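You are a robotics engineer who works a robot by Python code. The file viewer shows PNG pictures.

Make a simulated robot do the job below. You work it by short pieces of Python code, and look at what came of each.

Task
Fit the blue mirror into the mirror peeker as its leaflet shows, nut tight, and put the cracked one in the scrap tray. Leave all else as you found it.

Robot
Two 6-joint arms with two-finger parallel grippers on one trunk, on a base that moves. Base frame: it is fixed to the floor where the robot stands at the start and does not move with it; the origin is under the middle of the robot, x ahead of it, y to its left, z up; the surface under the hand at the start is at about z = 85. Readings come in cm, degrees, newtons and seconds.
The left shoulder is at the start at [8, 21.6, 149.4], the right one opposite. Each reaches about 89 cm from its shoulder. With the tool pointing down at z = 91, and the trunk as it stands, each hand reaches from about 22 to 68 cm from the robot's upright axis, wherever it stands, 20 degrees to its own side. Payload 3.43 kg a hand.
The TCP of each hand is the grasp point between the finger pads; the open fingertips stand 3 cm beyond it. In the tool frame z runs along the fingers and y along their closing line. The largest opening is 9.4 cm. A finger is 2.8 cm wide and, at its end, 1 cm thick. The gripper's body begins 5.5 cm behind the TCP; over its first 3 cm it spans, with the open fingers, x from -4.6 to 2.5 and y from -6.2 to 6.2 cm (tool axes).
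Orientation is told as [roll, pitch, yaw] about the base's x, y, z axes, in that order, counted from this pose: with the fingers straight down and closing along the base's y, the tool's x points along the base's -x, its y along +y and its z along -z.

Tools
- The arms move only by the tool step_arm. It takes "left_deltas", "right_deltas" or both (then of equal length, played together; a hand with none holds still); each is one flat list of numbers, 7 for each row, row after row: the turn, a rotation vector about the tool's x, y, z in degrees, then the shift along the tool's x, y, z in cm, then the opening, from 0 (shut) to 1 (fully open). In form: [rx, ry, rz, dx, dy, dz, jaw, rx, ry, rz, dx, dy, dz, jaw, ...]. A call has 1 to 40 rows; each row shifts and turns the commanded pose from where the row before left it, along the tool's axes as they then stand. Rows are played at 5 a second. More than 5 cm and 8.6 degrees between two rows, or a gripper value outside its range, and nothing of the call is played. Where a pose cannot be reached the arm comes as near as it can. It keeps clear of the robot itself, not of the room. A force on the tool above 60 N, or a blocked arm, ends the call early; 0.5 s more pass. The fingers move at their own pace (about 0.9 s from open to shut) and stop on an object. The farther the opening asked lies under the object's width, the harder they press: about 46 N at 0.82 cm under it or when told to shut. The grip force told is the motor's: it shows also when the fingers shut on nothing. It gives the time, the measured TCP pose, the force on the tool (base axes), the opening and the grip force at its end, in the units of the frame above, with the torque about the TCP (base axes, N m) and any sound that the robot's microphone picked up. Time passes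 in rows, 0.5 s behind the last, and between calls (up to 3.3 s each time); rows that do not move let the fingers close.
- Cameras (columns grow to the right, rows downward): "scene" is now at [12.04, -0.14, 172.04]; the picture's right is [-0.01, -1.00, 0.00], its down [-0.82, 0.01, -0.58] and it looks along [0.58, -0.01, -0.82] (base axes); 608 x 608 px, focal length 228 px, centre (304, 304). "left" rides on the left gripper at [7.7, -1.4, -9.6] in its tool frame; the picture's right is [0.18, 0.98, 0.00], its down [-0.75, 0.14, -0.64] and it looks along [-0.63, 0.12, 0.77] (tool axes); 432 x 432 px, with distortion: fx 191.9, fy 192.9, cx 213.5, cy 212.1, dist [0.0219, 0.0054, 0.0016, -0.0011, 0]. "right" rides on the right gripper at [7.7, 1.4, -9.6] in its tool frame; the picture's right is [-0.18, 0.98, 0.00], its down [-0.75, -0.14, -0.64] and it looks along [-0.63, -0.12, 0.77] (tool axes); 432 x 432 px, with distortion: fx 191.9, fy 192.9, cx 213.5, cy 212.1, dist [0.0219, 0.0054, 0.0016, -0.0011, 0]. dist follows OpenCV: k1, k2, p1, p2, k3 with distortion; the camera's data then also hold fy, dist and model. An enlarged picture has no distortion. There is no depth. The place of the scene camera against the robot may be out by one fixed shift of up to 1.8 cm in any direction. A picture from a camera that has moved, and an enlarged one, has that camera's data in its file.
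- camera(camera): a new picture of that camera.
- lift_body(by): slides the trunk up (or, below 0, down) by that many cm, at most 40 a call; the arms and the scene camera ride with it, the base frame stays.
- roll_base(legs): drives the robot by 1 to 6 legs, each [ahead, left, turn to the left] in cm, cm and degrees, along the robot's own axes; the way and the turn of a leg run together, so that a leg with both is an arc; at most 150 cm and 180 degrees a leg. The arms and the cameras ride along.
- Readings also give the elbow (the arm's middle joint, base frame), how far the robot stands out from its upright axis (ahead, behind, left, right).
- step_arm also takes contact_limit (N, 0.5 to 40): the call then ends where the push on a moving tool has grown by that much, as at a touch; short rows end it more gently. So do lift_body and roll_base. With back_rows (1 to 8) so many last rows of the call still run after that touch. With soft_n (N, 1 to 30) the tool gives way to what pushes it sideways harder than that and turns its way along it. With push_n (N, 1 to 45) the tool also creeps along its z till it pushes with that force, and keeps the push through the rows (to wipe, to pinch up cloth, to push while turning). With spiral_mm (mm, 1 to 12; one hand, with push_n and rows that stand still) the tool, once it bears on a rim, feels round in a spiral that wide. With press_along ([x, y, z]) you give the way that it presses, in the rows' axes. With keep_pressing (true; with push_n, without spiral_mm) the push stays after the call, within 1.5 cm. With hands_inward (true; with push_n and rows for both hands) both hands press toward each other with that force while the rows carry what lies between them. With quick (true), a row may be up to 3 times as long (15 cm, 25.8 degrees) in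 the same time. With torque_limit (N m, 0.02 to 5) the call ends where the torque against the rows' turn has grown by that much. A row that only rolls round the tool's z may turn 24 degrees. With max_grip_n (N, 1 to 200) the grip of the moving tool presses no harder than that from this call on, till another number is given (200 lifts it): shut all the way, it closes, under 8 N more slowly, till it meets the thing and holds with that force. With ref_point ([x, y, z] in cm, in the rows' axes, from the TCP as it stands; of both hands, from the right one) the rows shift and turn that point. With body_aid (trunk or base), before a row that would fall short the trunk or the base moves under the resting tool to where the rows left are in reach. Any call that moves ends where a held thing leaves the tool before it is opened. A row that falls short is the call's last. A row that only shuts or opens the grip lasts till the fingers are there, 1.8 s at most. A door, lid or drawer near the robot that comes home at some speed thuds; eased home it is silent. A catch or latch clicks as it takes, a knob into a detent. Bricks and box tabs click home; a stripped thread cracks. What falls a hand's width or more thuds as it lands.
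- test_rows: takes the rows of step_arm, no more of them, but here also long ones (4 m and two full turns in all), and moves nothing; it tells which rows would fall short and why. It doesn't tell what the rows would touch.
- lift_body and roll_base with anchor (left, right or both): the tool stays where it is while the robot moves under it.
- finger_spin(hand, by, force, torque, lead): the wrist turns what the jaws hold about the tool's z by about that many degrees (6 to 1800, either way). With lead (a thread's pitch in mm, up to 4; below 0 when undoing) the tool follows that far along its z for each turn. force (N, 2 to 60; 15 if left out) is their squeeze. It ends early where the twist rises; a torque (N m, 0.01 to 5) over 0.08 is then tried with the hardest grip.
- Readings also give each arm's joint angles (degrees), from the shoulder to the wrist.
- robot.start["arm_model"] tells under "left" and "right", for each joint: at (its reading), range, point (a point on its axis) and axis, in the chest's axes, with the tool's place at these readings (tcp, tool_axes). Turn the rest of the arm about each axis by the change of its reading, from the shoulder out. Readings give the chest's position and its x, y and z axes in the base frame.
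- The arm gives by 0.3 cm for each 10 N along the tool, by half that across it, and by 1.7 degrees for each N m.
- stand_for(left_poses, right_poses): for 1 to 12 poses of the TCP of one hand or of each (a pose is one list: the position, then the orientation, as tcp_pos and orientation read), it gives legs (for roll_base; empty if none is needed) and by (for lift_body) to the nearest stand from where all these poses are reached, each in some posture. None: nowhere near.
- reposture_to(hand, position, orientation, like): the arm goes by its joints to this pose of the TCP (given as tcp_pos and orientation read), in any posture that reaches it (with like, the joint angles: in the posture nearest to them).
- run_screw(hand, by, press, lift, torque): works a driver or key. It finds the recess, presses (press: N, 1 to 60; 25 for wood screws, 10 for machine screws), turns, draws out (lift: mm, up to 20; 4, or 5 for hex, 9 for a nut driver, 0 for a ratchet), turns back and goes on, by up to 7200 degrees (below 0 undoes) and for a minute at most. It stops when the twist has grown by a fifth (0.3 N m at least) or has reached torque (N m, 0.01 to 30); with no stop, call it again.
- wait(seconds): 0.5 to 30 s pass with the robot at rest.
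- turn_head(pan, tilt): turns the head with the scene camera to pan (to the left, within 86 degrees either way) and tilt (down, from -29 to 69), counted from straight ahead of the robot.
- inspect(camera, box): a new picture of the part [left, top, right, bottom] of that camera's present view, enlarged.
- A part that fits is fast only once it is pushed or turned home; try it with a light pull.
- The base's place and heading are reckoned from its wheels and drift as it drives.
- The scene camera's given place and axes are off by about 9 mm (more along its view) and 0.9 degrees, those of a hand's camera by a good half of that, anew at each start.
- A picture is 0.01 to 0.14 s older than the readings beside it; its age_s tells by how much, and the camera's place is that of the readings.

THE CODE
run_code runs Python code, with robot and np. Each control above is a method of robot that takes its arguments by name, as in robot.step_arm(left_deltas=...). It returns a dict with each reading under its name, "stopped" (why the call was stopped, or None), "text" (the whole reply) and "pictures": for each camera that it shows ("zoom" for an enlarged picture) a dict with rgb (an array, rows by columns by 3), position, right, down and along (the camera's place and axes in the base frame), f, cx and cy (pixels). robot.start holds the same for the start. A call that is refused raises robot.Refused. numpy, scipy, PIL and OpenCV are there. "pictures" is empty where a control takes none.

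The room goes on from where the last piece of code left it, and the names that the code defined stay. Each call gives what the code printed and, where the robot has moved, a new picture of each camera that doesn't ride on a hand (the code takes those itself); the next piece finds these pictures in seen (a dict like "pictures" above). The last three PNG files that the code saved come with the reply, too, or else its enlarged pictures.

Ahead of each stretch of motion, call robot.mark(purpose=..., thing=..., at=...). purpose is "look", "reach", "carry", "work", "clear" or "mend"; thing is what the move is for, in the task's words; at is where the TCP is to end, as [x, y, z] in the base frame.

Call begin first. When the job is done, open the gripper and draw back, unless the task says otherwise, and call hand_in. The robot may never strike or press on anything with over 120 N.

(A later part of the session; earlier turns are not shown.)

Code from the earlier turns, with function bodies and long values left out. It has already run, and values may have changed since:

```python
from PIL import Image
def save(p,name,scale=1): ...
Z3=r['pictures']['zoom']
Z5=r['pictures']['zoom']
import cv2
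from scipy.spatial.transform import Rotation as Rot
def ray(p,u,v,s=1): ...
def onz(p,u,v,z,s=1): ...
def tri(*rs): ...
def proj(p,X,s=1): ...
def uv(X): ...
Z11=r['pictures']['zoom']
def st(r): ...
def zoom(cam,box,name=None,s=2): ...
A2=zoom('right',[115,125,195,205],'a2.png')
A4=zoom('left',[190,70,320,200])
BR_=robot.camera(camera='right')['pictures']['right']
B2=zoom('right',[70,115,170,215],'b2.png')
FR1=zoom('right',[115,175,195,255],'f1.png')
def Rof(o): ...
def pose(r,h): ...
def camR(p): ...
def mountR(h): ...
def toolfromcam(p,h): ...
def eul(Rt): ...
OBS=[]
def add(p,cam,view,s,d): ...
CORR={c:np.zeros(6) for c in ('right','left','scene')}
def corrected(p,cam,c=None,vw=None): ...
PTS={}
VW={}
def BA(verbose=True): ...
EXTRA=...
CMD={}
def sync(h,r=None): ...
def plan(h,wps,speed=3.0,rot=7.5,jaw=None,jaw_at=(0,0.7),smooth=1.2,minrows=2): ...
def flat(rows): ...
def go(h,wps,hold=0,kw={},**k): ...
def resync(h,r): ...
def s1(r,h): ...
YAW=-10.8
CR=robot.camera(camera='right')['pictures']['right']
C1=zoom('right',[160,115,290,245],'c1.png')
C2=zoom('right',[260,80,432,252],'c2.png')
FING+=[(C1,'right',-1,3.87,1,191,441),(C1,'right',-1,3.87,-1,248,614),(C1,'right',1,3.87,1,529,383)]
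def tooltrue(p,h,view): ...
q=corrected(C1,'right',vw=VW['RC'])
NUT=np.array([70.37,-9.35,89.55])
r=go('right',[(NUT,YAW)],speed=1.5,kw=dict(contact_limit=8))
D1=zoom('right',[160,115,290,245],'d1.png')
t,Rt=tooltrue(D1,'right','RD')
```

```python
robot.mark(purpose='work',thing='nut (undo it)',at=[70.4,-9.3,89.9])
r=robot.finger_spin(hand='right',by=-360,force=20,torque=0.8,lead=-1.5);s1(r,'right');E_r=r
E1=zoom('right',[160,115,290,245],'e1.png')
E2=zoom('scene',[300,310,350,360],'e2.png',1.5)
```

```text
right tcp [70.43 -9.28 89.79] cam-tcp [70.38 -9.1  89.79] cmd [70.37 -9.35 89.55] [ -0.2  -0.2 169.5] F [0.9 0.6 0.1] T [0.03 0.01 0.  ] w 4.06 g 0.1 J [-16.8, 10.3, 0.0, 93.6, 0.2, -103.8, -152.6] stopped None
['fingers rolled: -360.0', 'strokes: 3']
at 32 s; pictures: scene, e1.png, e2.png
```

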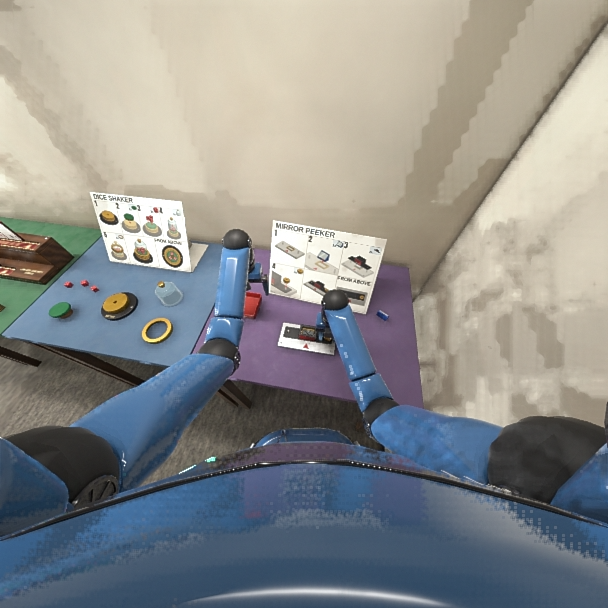

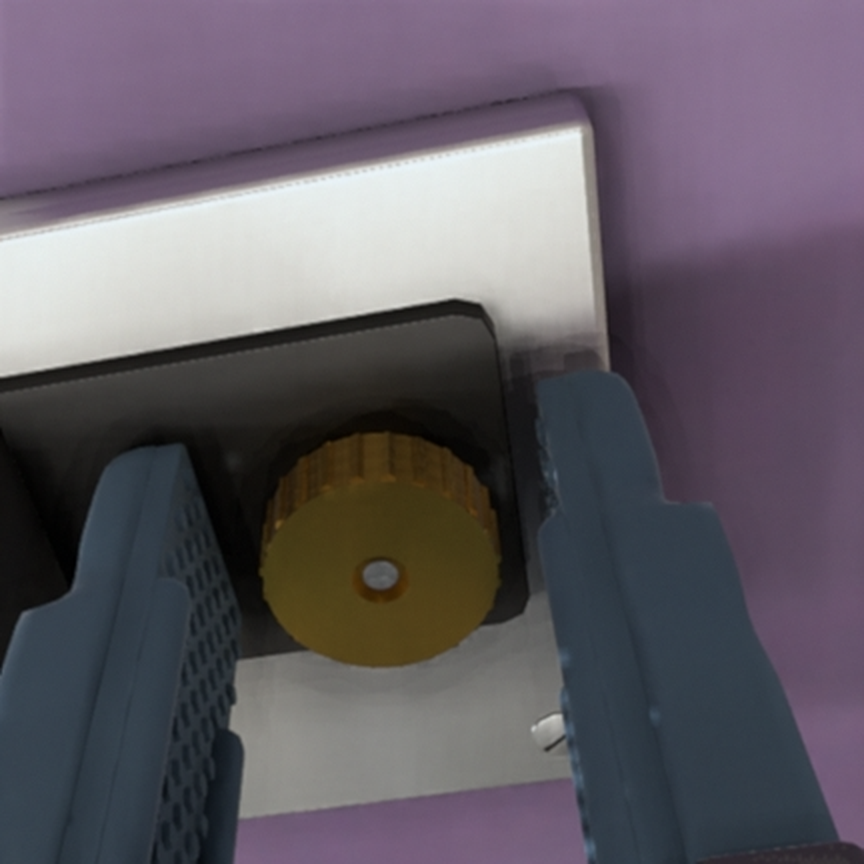

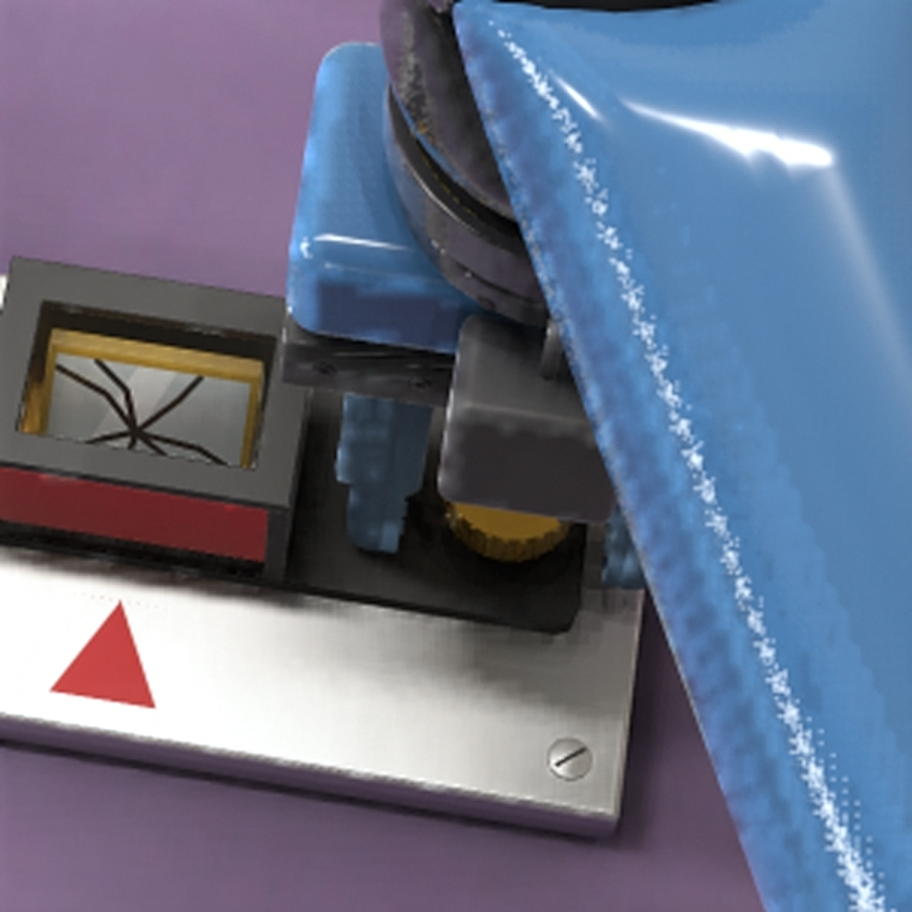

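```python
E3=zoom('right',[197,182,237,222],'e3.png')
t,Rt=toolfromcam(E3,'right');q=corrected(E3,'right')
im=np.asarray(Image.open('e3.png')).astype(float)
m=(im[...,2]>0.75*im[...,0])&(im.sum(2)>230); 
n,lab,stt,cen=cv2.connectedComponentsWithStats(m.astype(np.uint8));print([(stt[i].tolist(),cen[i].round(1).tolist()) for i in range(1,n) if stt[i][4]>500])
add(E1,'right','RE',2,{'pBR':(584,124),'scR':(556,731)})
```

```text
[([382, 382, 109, 87, 7530], [436.5, 425.1]), ([0, 569, 864, 295, 160539], [465.7, 765.2])]
at 32 s; pictures: e3.png
```

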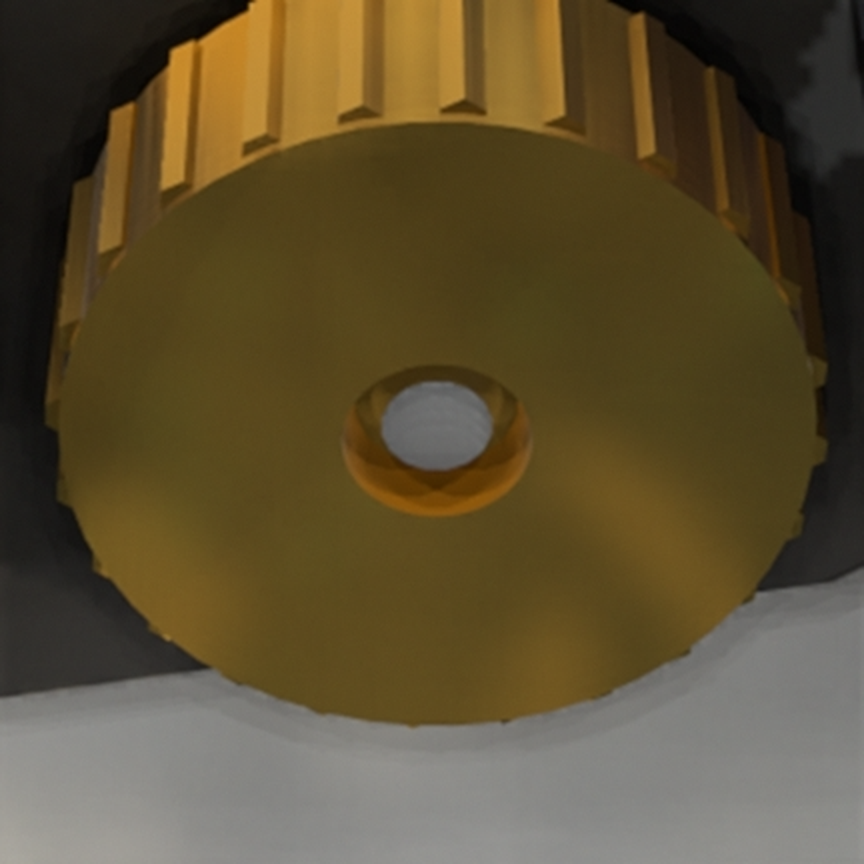

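```python
r=robot.finger_spin(hand='right',by=-1800,force=15,torque=0.4,lead=-1.0);s1(r,'right');F_r=r
F1=zoom('right',[160,115,290,245],'f1.png')
print(r['text'])
```

```text
right tcp [70.31 -9.32 90.24] cam-tcp [70.32 -9.28 90.03] cmd [70.37 -9.35 89.55] [  0.5  -0.9 170. ] F [-0.5 -0.8 -0.6] T [-0.03 -0.01 -0.01] w 4.09 g 0.0 J [-17.0, 10.9, 0.0, 93.3, -0.1, -105.1, -153.1] stopped None
['fingers rolled: -900.0', 'strokes: 6']
time_s: 102.8
left_tcp_pos: [83.59, 18.01, 100.82]
left_orientation: [0.1, 0.0, 0.0]
left_wrist_force: [0.9, 0.0, -0.3]
left_mean force: [0.05, -0.15, -0.16]
left_ft_torque: [-0.05, 0.02, 0.04]
left_gripper_width: 9.39
left_finger_force: 0.2
left_joint angles: [-4.0, 32.5, 0.0, 79.8, 0.0, -112.3, 4.0]
left_elbow: [52.9, 20.0, 113.04]
right_tcp_pos: [70.31, -9.32, 90.24]
right_orientation: [0.5, -0.9, 170.0]
right_wrist_force: [-0.5, -0.8, -0.6]
right_mean force: [-0.24, -0.22, 0.45]
right_ft_torque: [-0.03, -0.01, -0.01]
right_gripper_width: 4.09
right_finger_force: 0.0
right_joint angles: [-17.0, 10.9, 0.0, 93.3, -0.1, -105.1, -153.1]
right_elbow: [40.36, -18.22, 106.4]
trunk travel left (down, up): [-74.5, 9.5]
robot x, y, heading: [22.55, 0.03, -0.1]
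stands out: [65.9, 36.9, 30.5, 30.5]
chest position: [22.3, 0.05, 141.27]
chest axes: [[1.0, 0.0004, -0.0003], [-0.0004, 1.0, 0.0], [0.0003, 0.0, 1.0]]
head pan, tilt: [-0.8, 54.9]
fingers rolled: -900.0
strokes: 6
at 103 s; pictures: scene, f1.png
```

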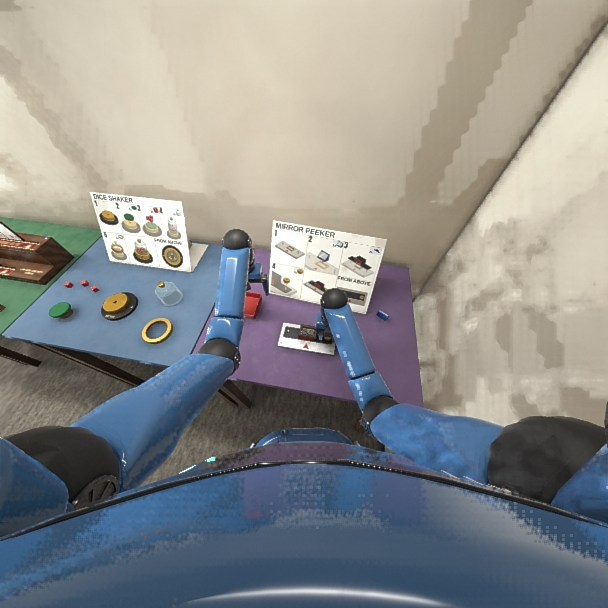

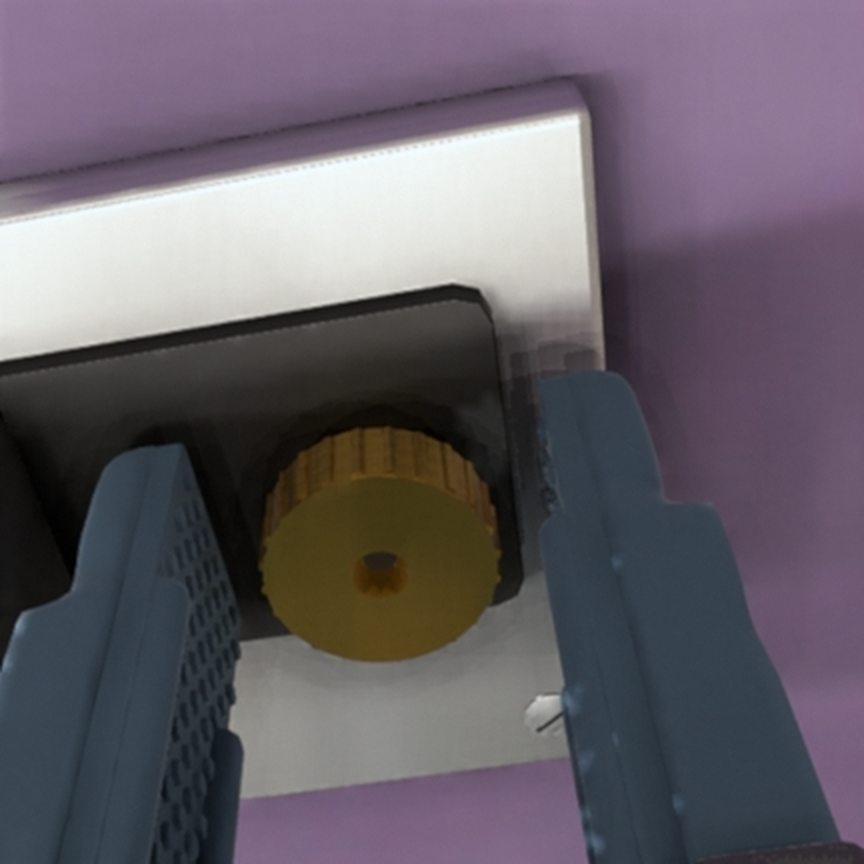

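```python
r=robot.finger_spin(hand='right',by=-1800,force=15,torque=0.4,lead=-1.0);s1(r,'right');G_r=r
G1=zoom('right',[160,115,290,245],'g1.png')
```

```text
right tcp [70.29 -9.31 90.64] cam-tcp [70.27 -9.09 90.63] cmd [70.37 -9.35 89.55] [  0.6  -0.6 170.2] F [-0.6 -0.1 -0.1] T [-0.02  0.02  0.02] w 2.57 g 12.2 J [-17.1, 11.0, 0.0, 94.2, -0.2, -106.2, -153.2] stopped it has come off its thread and is still held
['fingers rolled: -360.0', 'strokes: 3', 'stopped: it has come off its thread and is still held']
at 133 s; pictures: scene, g1.png
```

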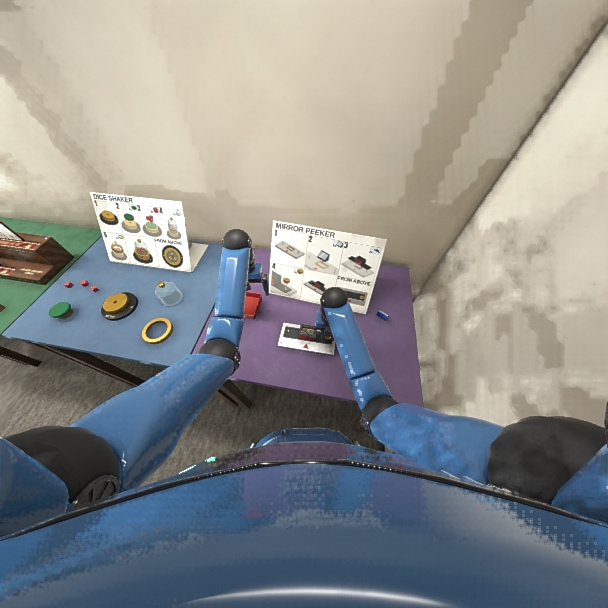

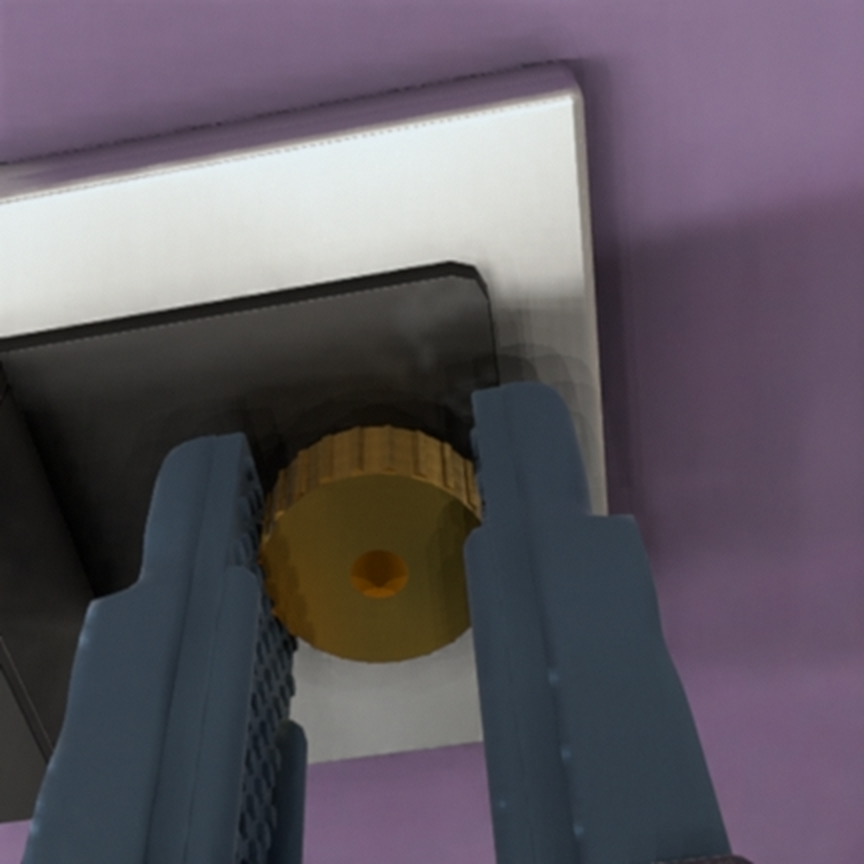

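```python
add(G1,'right','RG',2,{'pBR':(575,92)})
t,Rt=sync('right',G_r); CMD['right']=dict(p=t,R=Rt,j=0.0,yaw=170.2); G_pose=(t.copy(),Rt.copy()); print(t,eul(Rt))
NS=np.array([68.5,-18.5,88.25])
robot.mark(purpose='carry',thing='nut (set it aside on the table)',at=NS.tolist())
r=go('right',[(t+[0,0,2.8],[0.6,-0.6,170.2]),(np.r_[NS[:2]+[0.2,1.0],93],162),(NS+[0,0,1.0],160)],speed=2.2,kw=dict(max_grip_n=15));s1(r,'right')
H1=zoom('right',[160,115,290,245],'h1.png')
```

```text
[70.28 -9.17 90.64] [  0.52  -0.86 170.16]
right tcp [ 68.47 -18.6   89.32] cam-tcp [ 68.45 -18.44  89.2 ] cmd [ 68.5  -18.5   89.25] [  0.3   0.2 160.1] F [ 0.5 -0.2 -0.5] T [ 0.03 -0.02 -0.02] w 2.57 g 12.2 J [-4.4, 4.6, 0.0, 99.8, -0.4, -104.3, -155.8] stopped None
["right joints allow a turn about the tool's z of: [320.0, -10.0]"]
at 135 s; pictures: scene, h1.png
```

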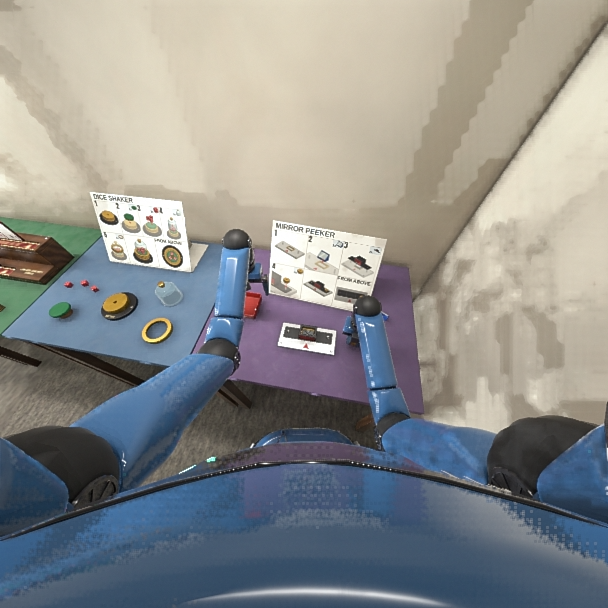

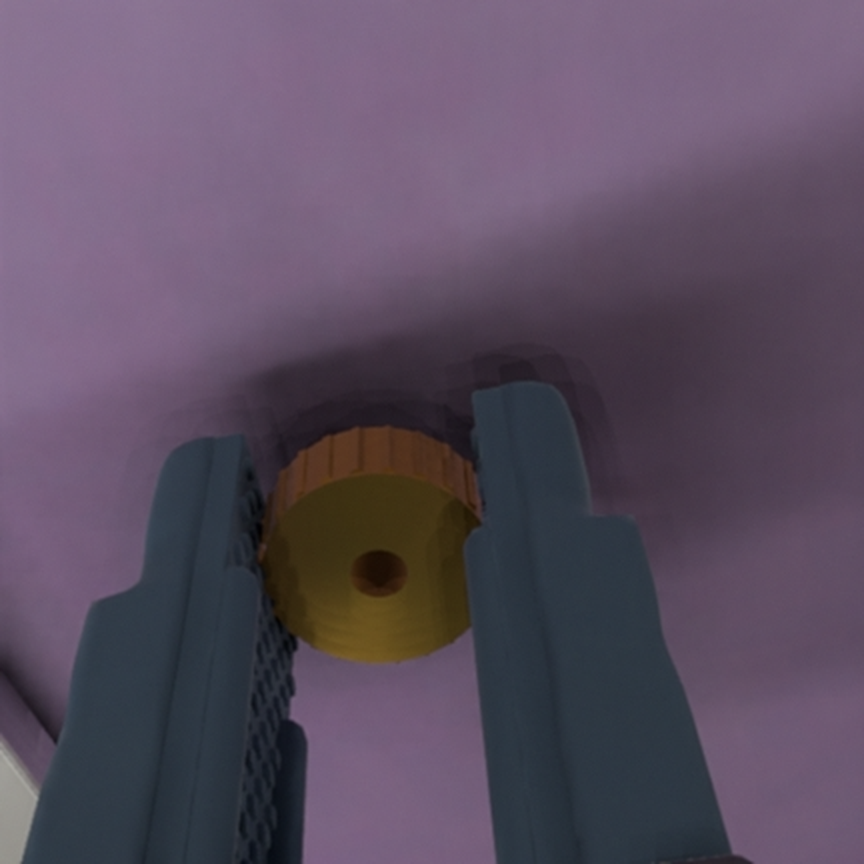

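```python
def down(h,dist,limit=3,step=0.25,**kw):
    c=CMD[h]; n=int(np.ceil(dist/step)); d=c['R'].T@np.array([0,0,-dist/n])
    r=robot.step_arm(**{h+'_deltas':flat([[0,0,0,*d,c['j']]]*n)},contact_limit=limit,**kw)
    c['p']=c['p']+[0,0,-dist]
    if r['stopped']:
        t,_=sync(h,r); c['p'][2]=t[2]
    return r
r=down('right',1.5,3,0.15);s1(r,'right');I_r=r
I1=zoom('right',[160,115,290,245],'i1.png')
I2=zoom('scene',[268,305,346,383],'i2.png',1.5)
```

```text
right tcp [ 68.63 -18.46  88.12] cam-tcp [ 68.53 -18.44  88.1 ] cmd [ 68.5  -18.5   88.11] [  0.3   0.3 160.1] F [0.3 0.  1.7] T [ 0.   -0.06 -0.02] w 2.57 g 11.7 J [-4.5, 4.5, 0.0, 97.9, -0.4, -102.3, -155.6] stopped stopped in row 10 (right hand): the force on the tool changed by as much as was asked; the commanded pose now lies on the row's line, as far along as the tool got
["right joints allow a turn about the tool's z of: [320.0, -10.0]", "stopped in row 10 (right hand): the force on the tool changed by as much as was asked; the commanded pose now lies on the row's line, as far along as the tool got"]
at 138 s; pictures: scene, i1.png, i2.png
```

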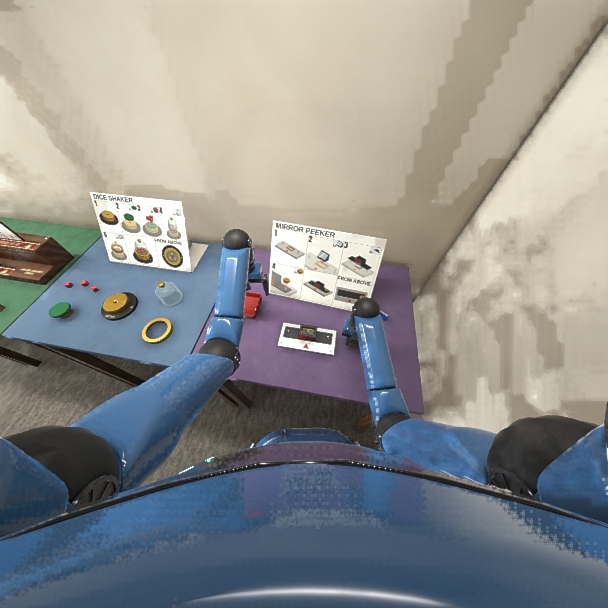

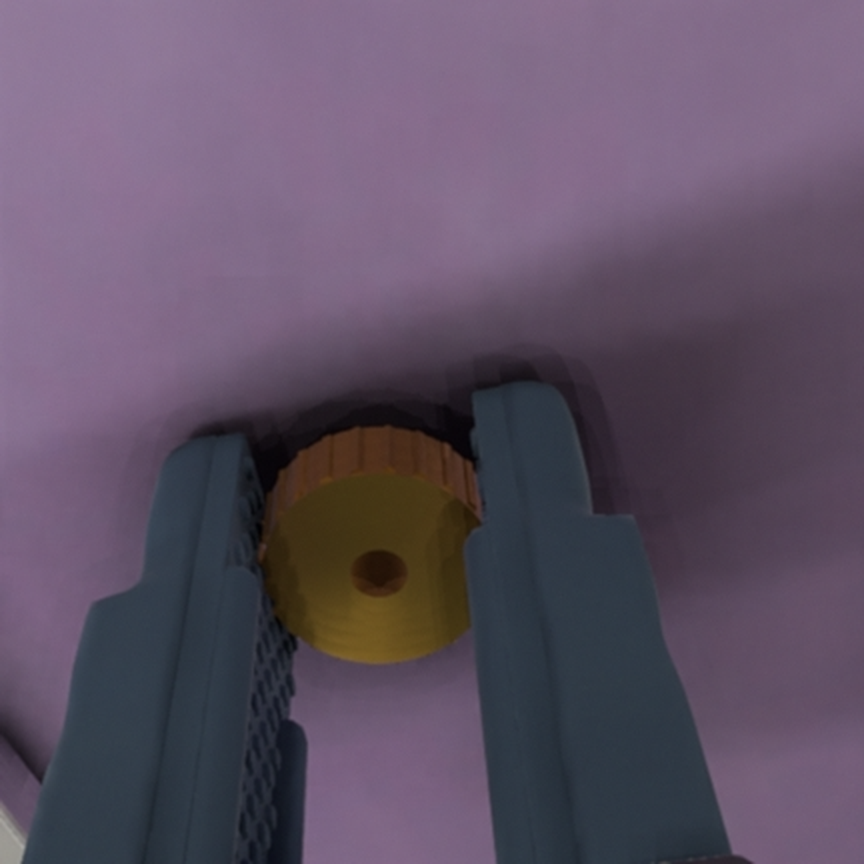

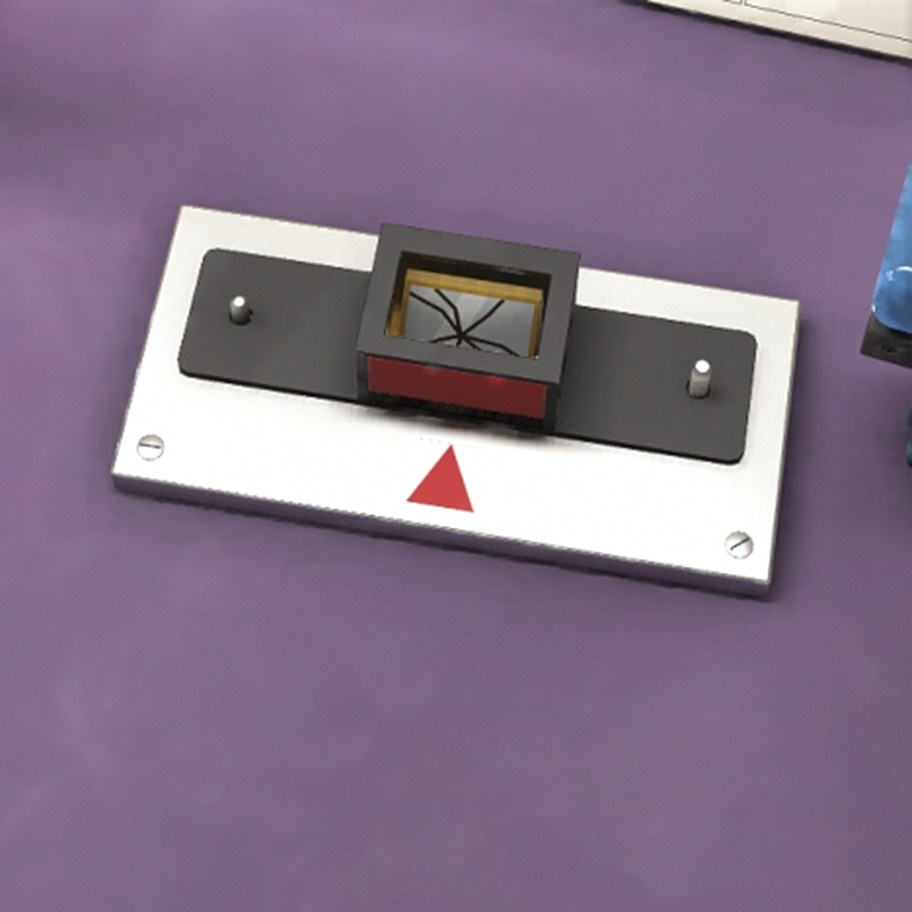

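```python
NUTSET=dict(p=CMD['right']['p'].copy(),t=sync('right',I_r))
add(Z11,'right','R0',2,{'lBR':(516,398)});add(A2,'right','RA',2,{'lBR':(732,335),'b3':(152,309),'b4':(440,450),'b5':(147,327),'b6':(434,465),'b7':(156,381),'b8':(414,507)});add(FR1,'right','RB',2,{'lBR':(650,45)})
add(Z5,'right','R0',2,{'b3':(298,456),'b4':(588,567),'b5':(289,476),'b6':(576,585),'b7':(247,437)})
add(B2,'right','RB',2,{'b3':(314,547),'b4':(610,679),'b5':(308,567)})
add(I2,'scene','SB',1.5,{'nut':(703,367)})
BA()
# leaflet's right edge: intersection of two viewing planes
def plane(p,cam,view,a,b,s):
    q=corrected(p,cam,vw=VW[view]);o,d1=ray(q,*a,s);_,d2=ray(q,*b,s);n=np.cross(d1,d2);return n/np.linalg.norm(n)
n1=plane(A2,'right','RA',(732,335),(672,860),2);n2=plane(Z3,'scene','S0',(707,182),(676,320),1.5)
e=np.cross(n1,n2);e/=np.linalg.norm(e)*np.sign(e[2]);print('edge',e,'lean',np.degrees(np.arccos(e[2])));LE=e
FL1=zoom('left',[100,135,180,215],'f1.png')
FL2=zoom('left',[255,160,335,240],'f2.png')
J1_=zoom('scene',[362,295,402,335],'j1.png',1.5)
```

```text
cost 57.95702951751812 n 348 g [1.41 0.06 0.02]
right [-0.14 -0.59 -0.94 -0.16 -0.5   0.31]
left [-0.25  0.23  0.07 -0.07  0.3   0.02]
scene [ 0.25  1.04 -0.86 -0.86 -0.3   0.08]
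b1 [ 78.17 -32.97  84.92]
b2 [ 81.11 -29.81  84.93]
b3 [ 78.21 -33.01  87.75]
b4 [ 81.1  -29.78  87.81]
b5 [ 78.41 -33.16  87.89]
b6 [ 81.26 -29.95  87.95]
b7 [ 80.08 -34.73  85.54]
b8 [ 82.77 -31.36  86.  ]
hBL [74.59  0.86 89.8 ]
hBR [73.38 -5.41 89.81]
hFL [70.1   1.69 89.79]
hFR [68.89 -4.57 89.77]
lBR [ 81.2  -25.55  85.31]
nut [70.32 -9.23 87.92]
pBL [77.56  7.67 85.9 ]
pBR [ 73.61 -12.81  85.91]
pFL [67.88  9.53 85.9 ]
pFR [ 64.01 -10.96  85.89]
pin [73.18  5.55 87.25]
scL [68.78  8.33 85.84]
scR [ 65.15 -10.14  86.  ]
tip [68.71 -1.26 85.91]
triL [66.77  0.2  85.92]
triR [66.39 -1.92 85.91]
worst [('pFL', 'L0', [-3.3, 2.9]), ('hFR', 'SB', [1.5, 2.2]), ('pFR', 'S0', [-0.0, -2.6]), ('triL', 'L0', [1.9, -1.8]), ('pBR', 'RC', [-1.2, 2.1])]
fing [-2. -1. -1.  3. -1.  2. -4. -9. -1.  0.  1.  8. -1. -0.]
edge [ 0.34 -0.07  0.94] lean 20.14752524708954
at 138 s; pictures: f1.png, f2.png, j1.png
```

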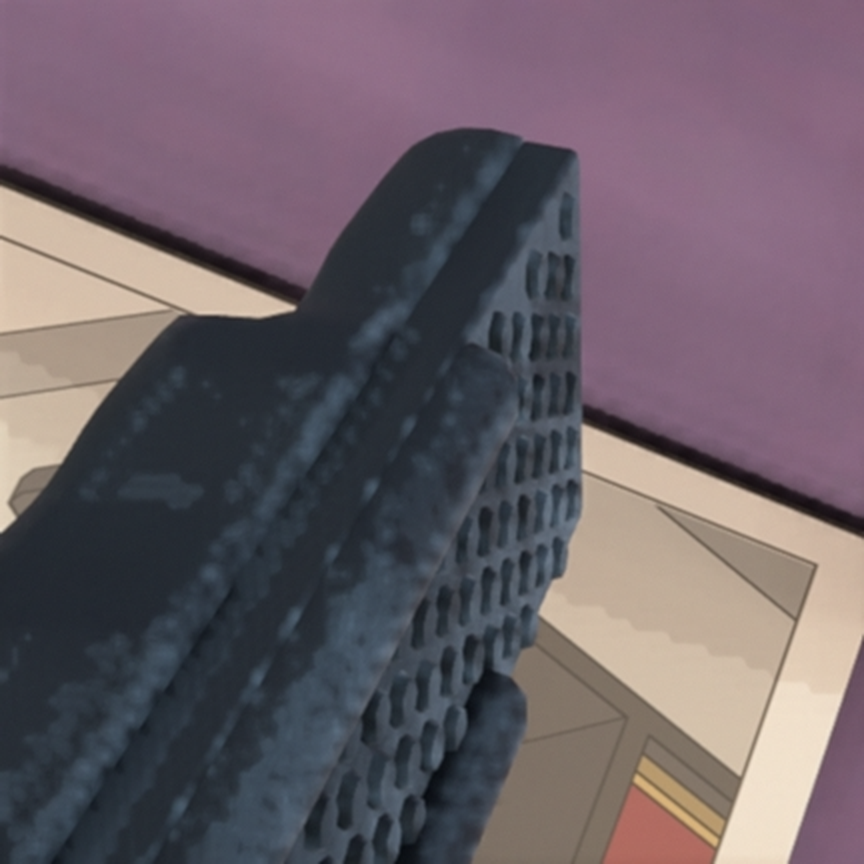

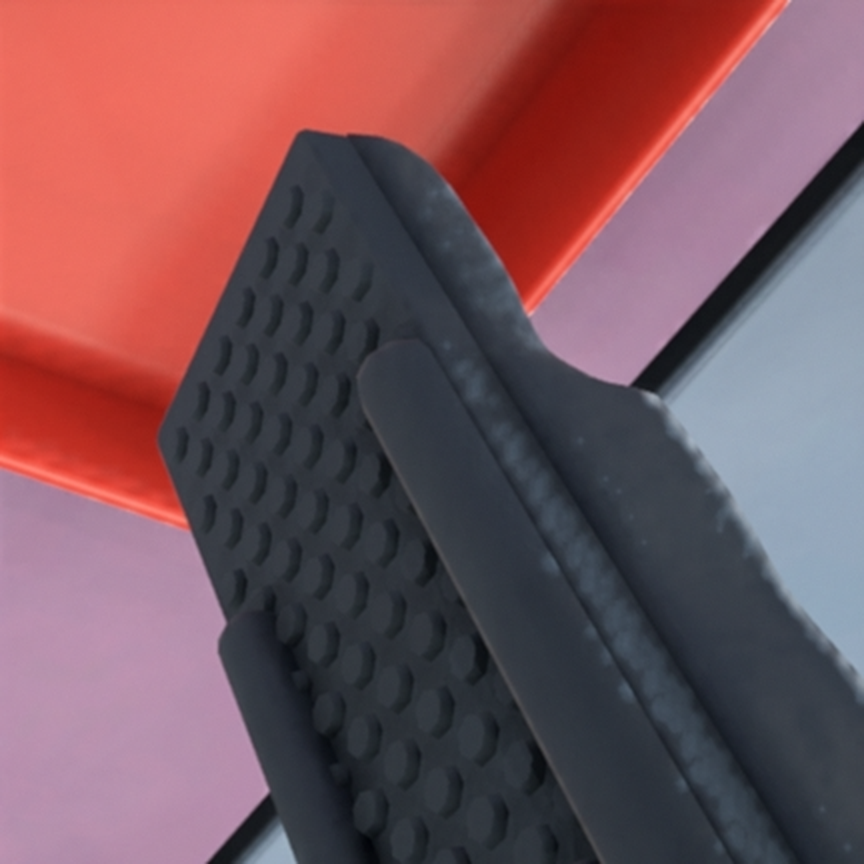

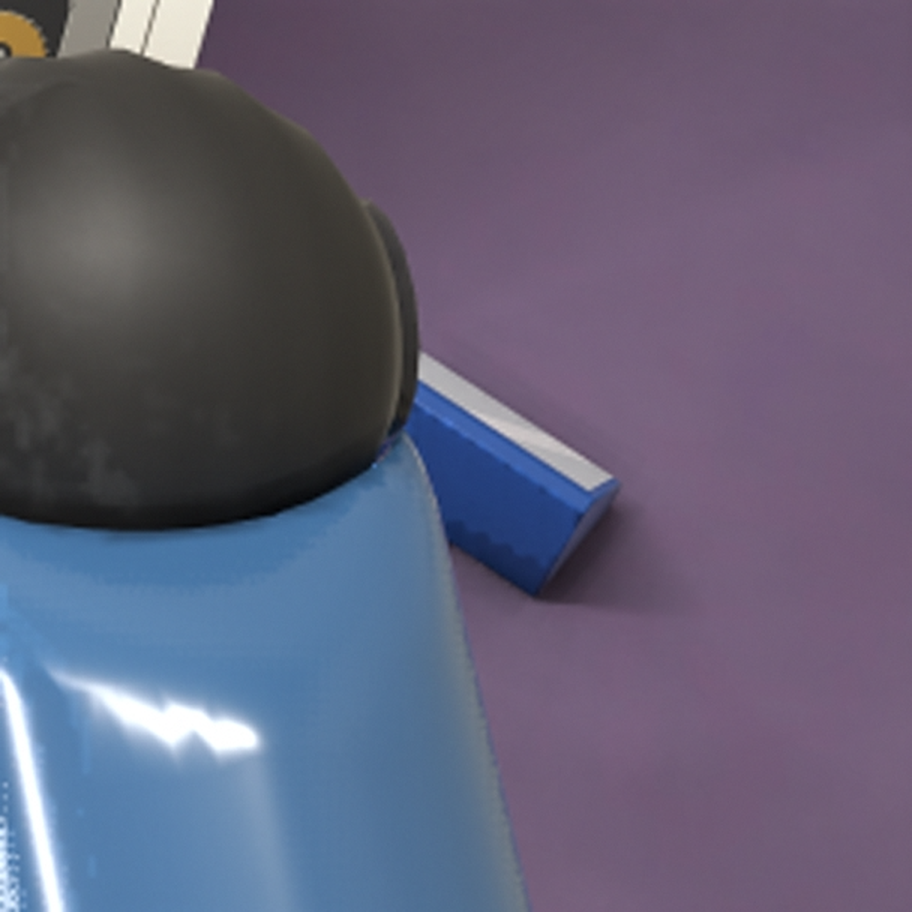

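```python
FING+=[(FL1,'left',-1,9.39,1,578,149),(FL1,'left',-1,9.39,-1,581,516),(FL2,'left',1,9.39,1,303,128),(FL2,'left',1,9.39,-1,158,440)]
BA(False);print(CORR)
def intool(p,h,u,v,axis,val,s=2):
    t,Rt=toolfromcam(p,h);o,d=ray(corrected(p,h),u,v,s);o=Rt.T@(o-t);d=Rt.T@d
    return o+d*(val-o[axis])/d[axis]
for uvp in [(205,550),(665,498),(157,650),(722,605),(150,680),(745,640)]:
    print(uvp,intool(CR,'right',*uvp,0,2.5),intool(CR,'right',*uvp,0,2.0))
for uvp in [(152,622),(735,605),(735,510),(170,572)]: print('open',uvp,intool(BR_,'right',*uvp,0,1.4))
bd=PTS['b2']-PTS['b1'];bd[2]=0;print(np.linalg.norm(bd),np.degrees(np.arctan2(bd[1],bd[0])));bd/=np.linalg.norm(bd);bn=np.array([bd[1],-bd[0],0])
BC=(PTS['b1']+PTS['b2'])/2+1.25*bn
for z in (86,87.5,89,94.3,97,100):
    X=PTS['lBR']+LE*(z-PTS['lBR'][2])/LE[2];print(z,(X-BC)@bd,(X-BC)@bn)
for k in ('b3','b5','b7'): print(k,(PTS[k]-PTS['b1'])@bn,(PTS[k]-PTS['b1'])[2])
```

```text
{'right': array([-0.14, -0.58, -0.94, -0.13, -0.51,  0.36]), 'left': array([-0.43,  0.44,  0.04, -0.08,  0.39,  0.13]), 'scene': array([ 0.29,  0.99, -0.89, -0.87, -0.32,  0.14])}
(205, 550) [ 2.5  -4.58 -5.5 ] [ 2.   -5.06 -5.13]
(665, 498) [ 2.5   4.61 -5.56] [ 2.    4.86 -5.2 ]
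(157, 650) [ 2.5  -4.52 -7.4 ] [ 2.   -5.   -7.19]
(722, 605) [ 2.5   4.51 -7.46] [ 2.    4.75 -7.25]
(150, 680) [ 2.5  -4.36 -7.85] [ 2.   -4.83 -7.67]
(745, 640) [ 2.5   4.53 -7.91] [ 2.    4.78 -7.74]
open (152, 622) [ 1.4  -6.04 -6.35]
open (735, 605) [ 1.4   5.23 -7.01]
open (735, 510) [ 1.4   6.26 -5.22]
open (170, 572) [ 1.4  -6.3  -5.19]
4.317254753358478 46.99704231178827
86 5.473994008991531 -3.866167503529976
87.5 5.761514095637032 -3.3969138938993093
89 6.049034182282519 -2.9276602842686508
94.3 7.064938488429943 -1.2696308635736346
97 7.58247464439183 -0.42497436623844187
100 8.15751481768282 0.5135328530228809
b3 0.06011621694163 2.823156589825274
b5 0.31350711607613835 2.9658397949871613
b7 2.601133392595699 0.6196259339138379
at 138 s; pictures: none, as the robot has not moved
```

```python
def gopre(h,pre,wps,post=[],kw={},**k):
    j0=CMD[h]['j']
    if pre: CMD[h]['j']=pre[-1][6]
    rows,end=plan(h,wps,**k); rows=pre+rows+post
    if post: end['j']=post[-1][6]
    r=robot.step_arm(**{h+'_deltas':flat(rows)},**kw); CMD[h]=end
    if r['stopped']: print('STOPPED',r['stopped']); resync(h,r)
    return r
BH=np.r_[BC[:2],93.0]
robot.mark(purpose='clear',thing='nut; go on to stand over the blue mirror',at=BH.tolist())
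c=CMD['right']['p']
r=gopre('right',[[0]*6+[0.43]],[(c+[0,0,3.5],160),(BH,137)],jaw=0.62,jaw_at=(0.3,0.8));s1(r,'right');K_r=r
K1=zoom('right',[150,110,300,260],'k1.png')
HC=np.mean([PTS[k] for k in ('hFL','hFR','hBL','hBR')],0);print(HC)
robot.mark(purpose='reach',thing='hood of the mirror peeker',at=[HC[0],HC[1],90.2])
r=go('left',[(np.r_[HC[:2]+[1,2],96.5],YAW),(np.r_[HC[:2],94.5],YAW)],jaw=0.86);s1(r,'left');L_r=r
LP=robot.camera(camera='left')['pictures']['left']; save(LP,'l.png',2)
L1=zoom('left',[125,95,325,295],'l1.png')
```

```text
right tcp [ 80.68 -32.32  93.  ] cam-tcp [ 80.65 -32.06  92.93] cmd [ 80.54 -32.24  93.  ] [  0.1  -0.2 137.2] F [ 0.1  0.2 -0.2] T [ 0.01 -0.01  0.01] w 5.86 g 0.0 J [12.1, 26.9, 0.0, 74.8, 0.0, -101.9, -149.3] stopped None
["right joints allow a turn about the tool's z of: [320.0, -20.0]"]
[71.76 -1.86 89.81]
left tcp [71.56 -1.75 94.46] cam-tcp [71.55 -1.73 94.44] cmd [71.76 -1.86 94.5 ] [  0.2  -0.2 -10.8] F [0.5 0.4 0.2] T [ 0.   -0.01 -0.01] w 8.12 g 0.1 J [-29.8, 20.3, 0.0, 87.9, -0.3, -108.1, 18.9] stopped None
["left joints allow a turn about the tool's z of: [190.0, -150.0]"]
at 143 s; pictures: scene, k1.png, l.png, l1.png
```

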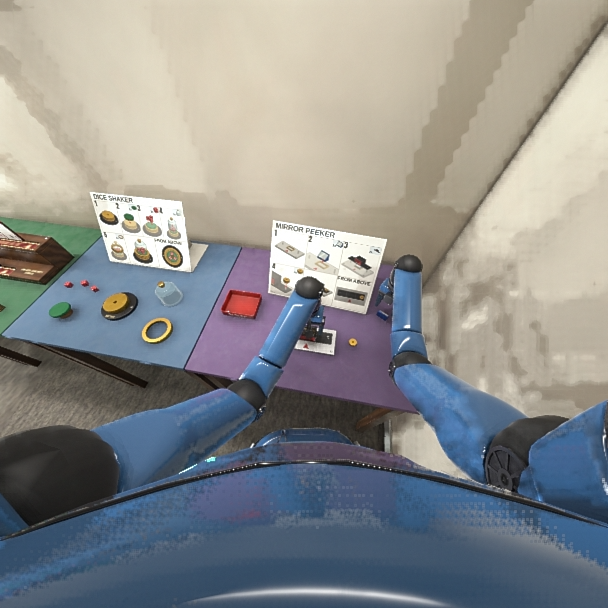

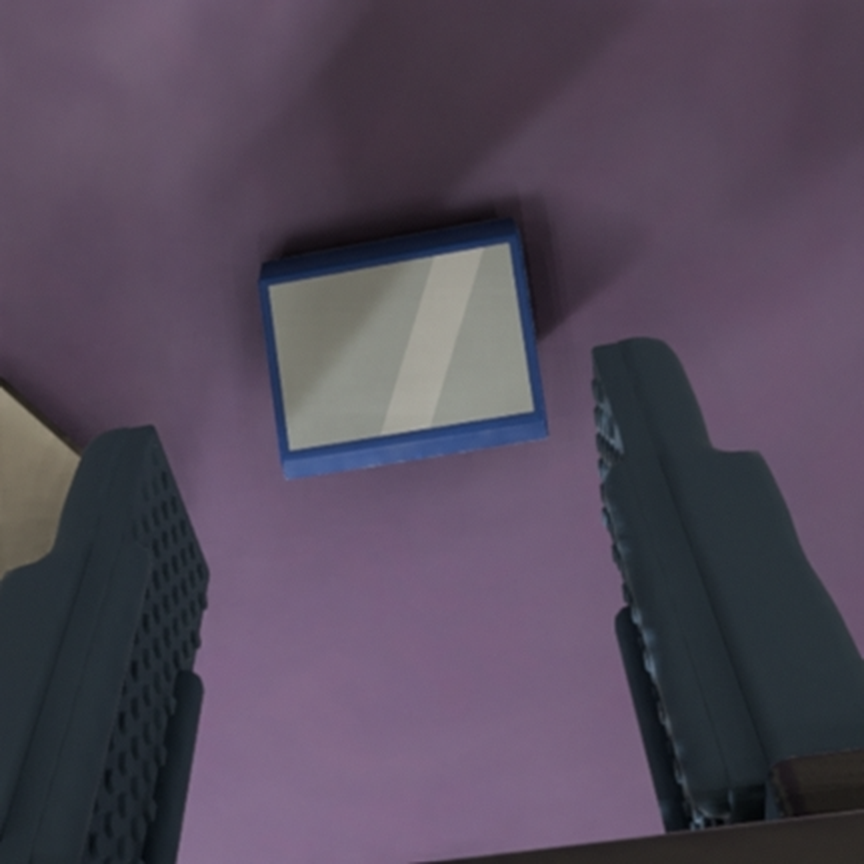

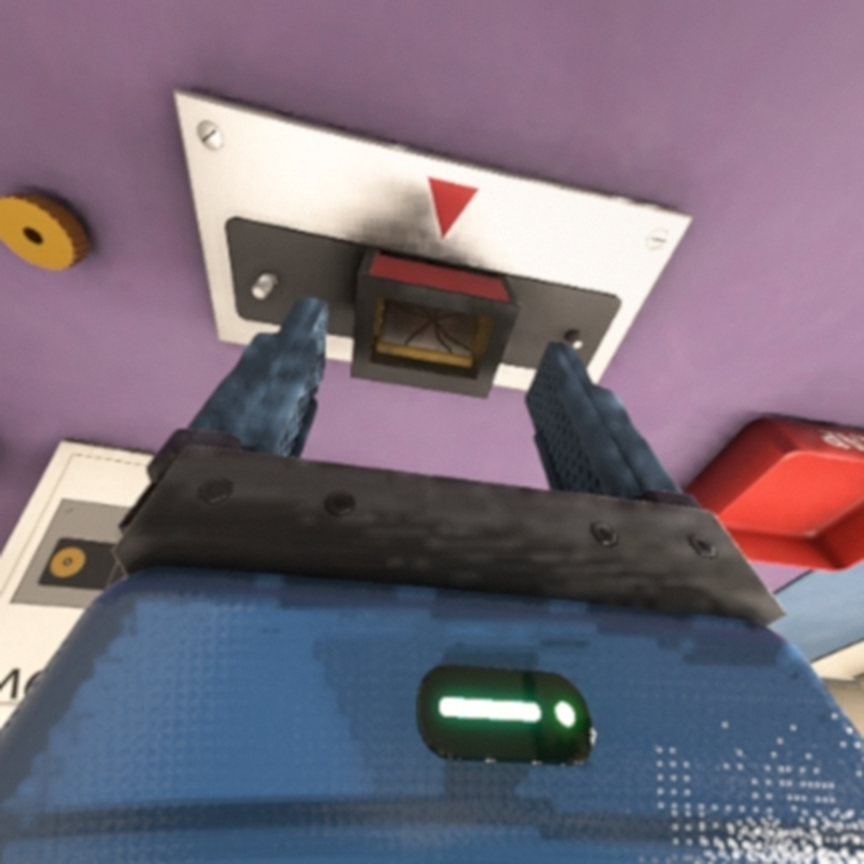

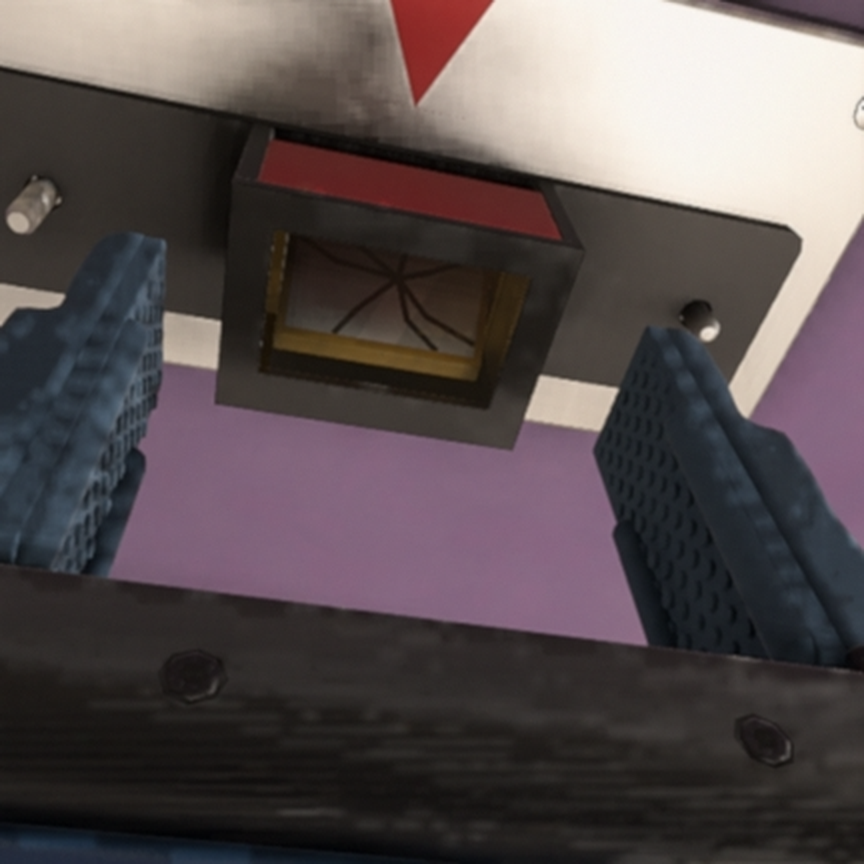

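```python
add(L1,'left','LL',2,{'tip':(417,107),'nut':(18,222),'pin':(709,331),'hFR':(233,180),'hFL':(584,251),'hBR':(216,404),'hBL':(513,450)})
add(LP,'left','LL',2,{'pFR':(174,91),'pFL':(692,217),'pBR':(219,340),'scR':(209,134),'scL':(656,238),'triR':(427,176),'triL':(479,188)})
FING+=[(L1,'left',-1,8.12,1,165,239),(L1,'left',1,8.12,1,648,326),(L1,'left',1,8.12,-1,593,452),(K1,'right',-1,5.86,1,153,425),(K1,'right',-1,5.86,-1,210,575),(K1,'right',1,5.86,1,592,348)]
add(K1,'right','RK',2,{'b3':(548,437),'b4':(285,480),'b7':(517,234),'b8':(259,279)})
OBS[:]=[o for o in OBS if not(o[0]=='b8' and o[3]=='RA')]
EXTRA.append(lambda P:[(P['b7'][2]-P['b8'][2])/.02,(P['b3'][2]-P['b4'][2])/.02,(P['b1'][2]-P['b2'][2])/.02])
BA()
HC=np.mean([PTS[k] for k in ('hFL','hFR','hBL','hBR')],0)
t,Rt=tooltrue(L1,'left','LL');print(t,eul(Rt),HC,'hood in tool',Rt.T@(HC-t))
for a,b in (('hFR','hFL'),('hBR','hBL'),('nut','pin'),('pFR','pFL')):
    d=PTS[a]-PTS[b];print(a,b,np.linalg.norm(d[:2]),np.degrees(np.arctan2(d[0],-d[1])))
T1=zoom('scene',[210,272,274,336],'t1.png',1.5)
save(A4,'a4.png',2)
```

```text
cost 67.84976538642765 n 417 g [1.39 0.08 0.03]
right [-0.1  -0.58 -0.96 -0.15 -0.66  0.41]
left [-0.46  0.44  0.02 -0.08  0.5   0.18]
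scene [ 0.13  0.99 -0.74 -0.86 -0.19  0.2 ]
b1 [ 78.09 -32.96  85.01]
b2 [ 81.04 -29.82  85.01]
b3 [ 78.12 -32.99  87.85]
b4 [ 81.07 -29.81  87.85]
b5 [ 78.34 -33.16  87.97]
b6 [ 81.19 -29.96  88.04]
b7 [ 79.97 -34.7   85.68]
b8 [ 82.92 -31.61  85.68]
hBL [74.64  0.82 89.85]
hBR [73.41 -5.43 89.86]
hFL [70.16  1.67 89.84]
hFR [68.92 -4.57 89.83]
lBR [ 81.15 -25.57  85.39]
nut [70.34 -9.23 87.97]
pBL [77.61  7.61 85.95]
pBR [ 73.62 -12.82  85.96]
pFL [67.96  9.5  85.94]
pFR [ 64.03 -10.95  85.94]
pin [73.24  5.51 87.29]
scL [68.84  8.29 85.9 ]
scR [ 65.17 -10.13  86.04]
tip [68.76 -1.27 85.96]
triL [66.82  0.19 85.97]
triR [66.43 -1.93 85.96]
worst [('pFL', 'L0', [-4.2, 2.9]), ('hFR', 'SB', [1.4, 2.2]), ('b3', 'RA', [1.9, -1.8]), ('scR', 'RE', [2.6, -0.1]), ('triL', 'L0', [1.9, -1.6])]
fing [ -1.   1.  -2.   1.  -1.   1.  -3. -14.  -1.   1.   0.   6.  -1.  -0.
  -0.   0.   0.   2.   1.  -1.  -1.   1.  -1.   1.   1.  -1.   0.   0.
   0.  -1.   0.   1.  -0.  -1.]
[71.45 -1.73 94.38] [  0.25  -0.29 -10.75] [71.78 -1.88 89.85] hood in tool [-0.33 -0.1   4.54]
hFR hFL 6.3635746605828984 -11.218220712557178
hBR hBL 6.373660687834785 -11.060658172924493
nut pin 15.028348101661877 -11.119254475847471
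pFR pFL 20.82280241250992 -10.884619495735798
at 143 s; pictures: t1.png, a4.png
```

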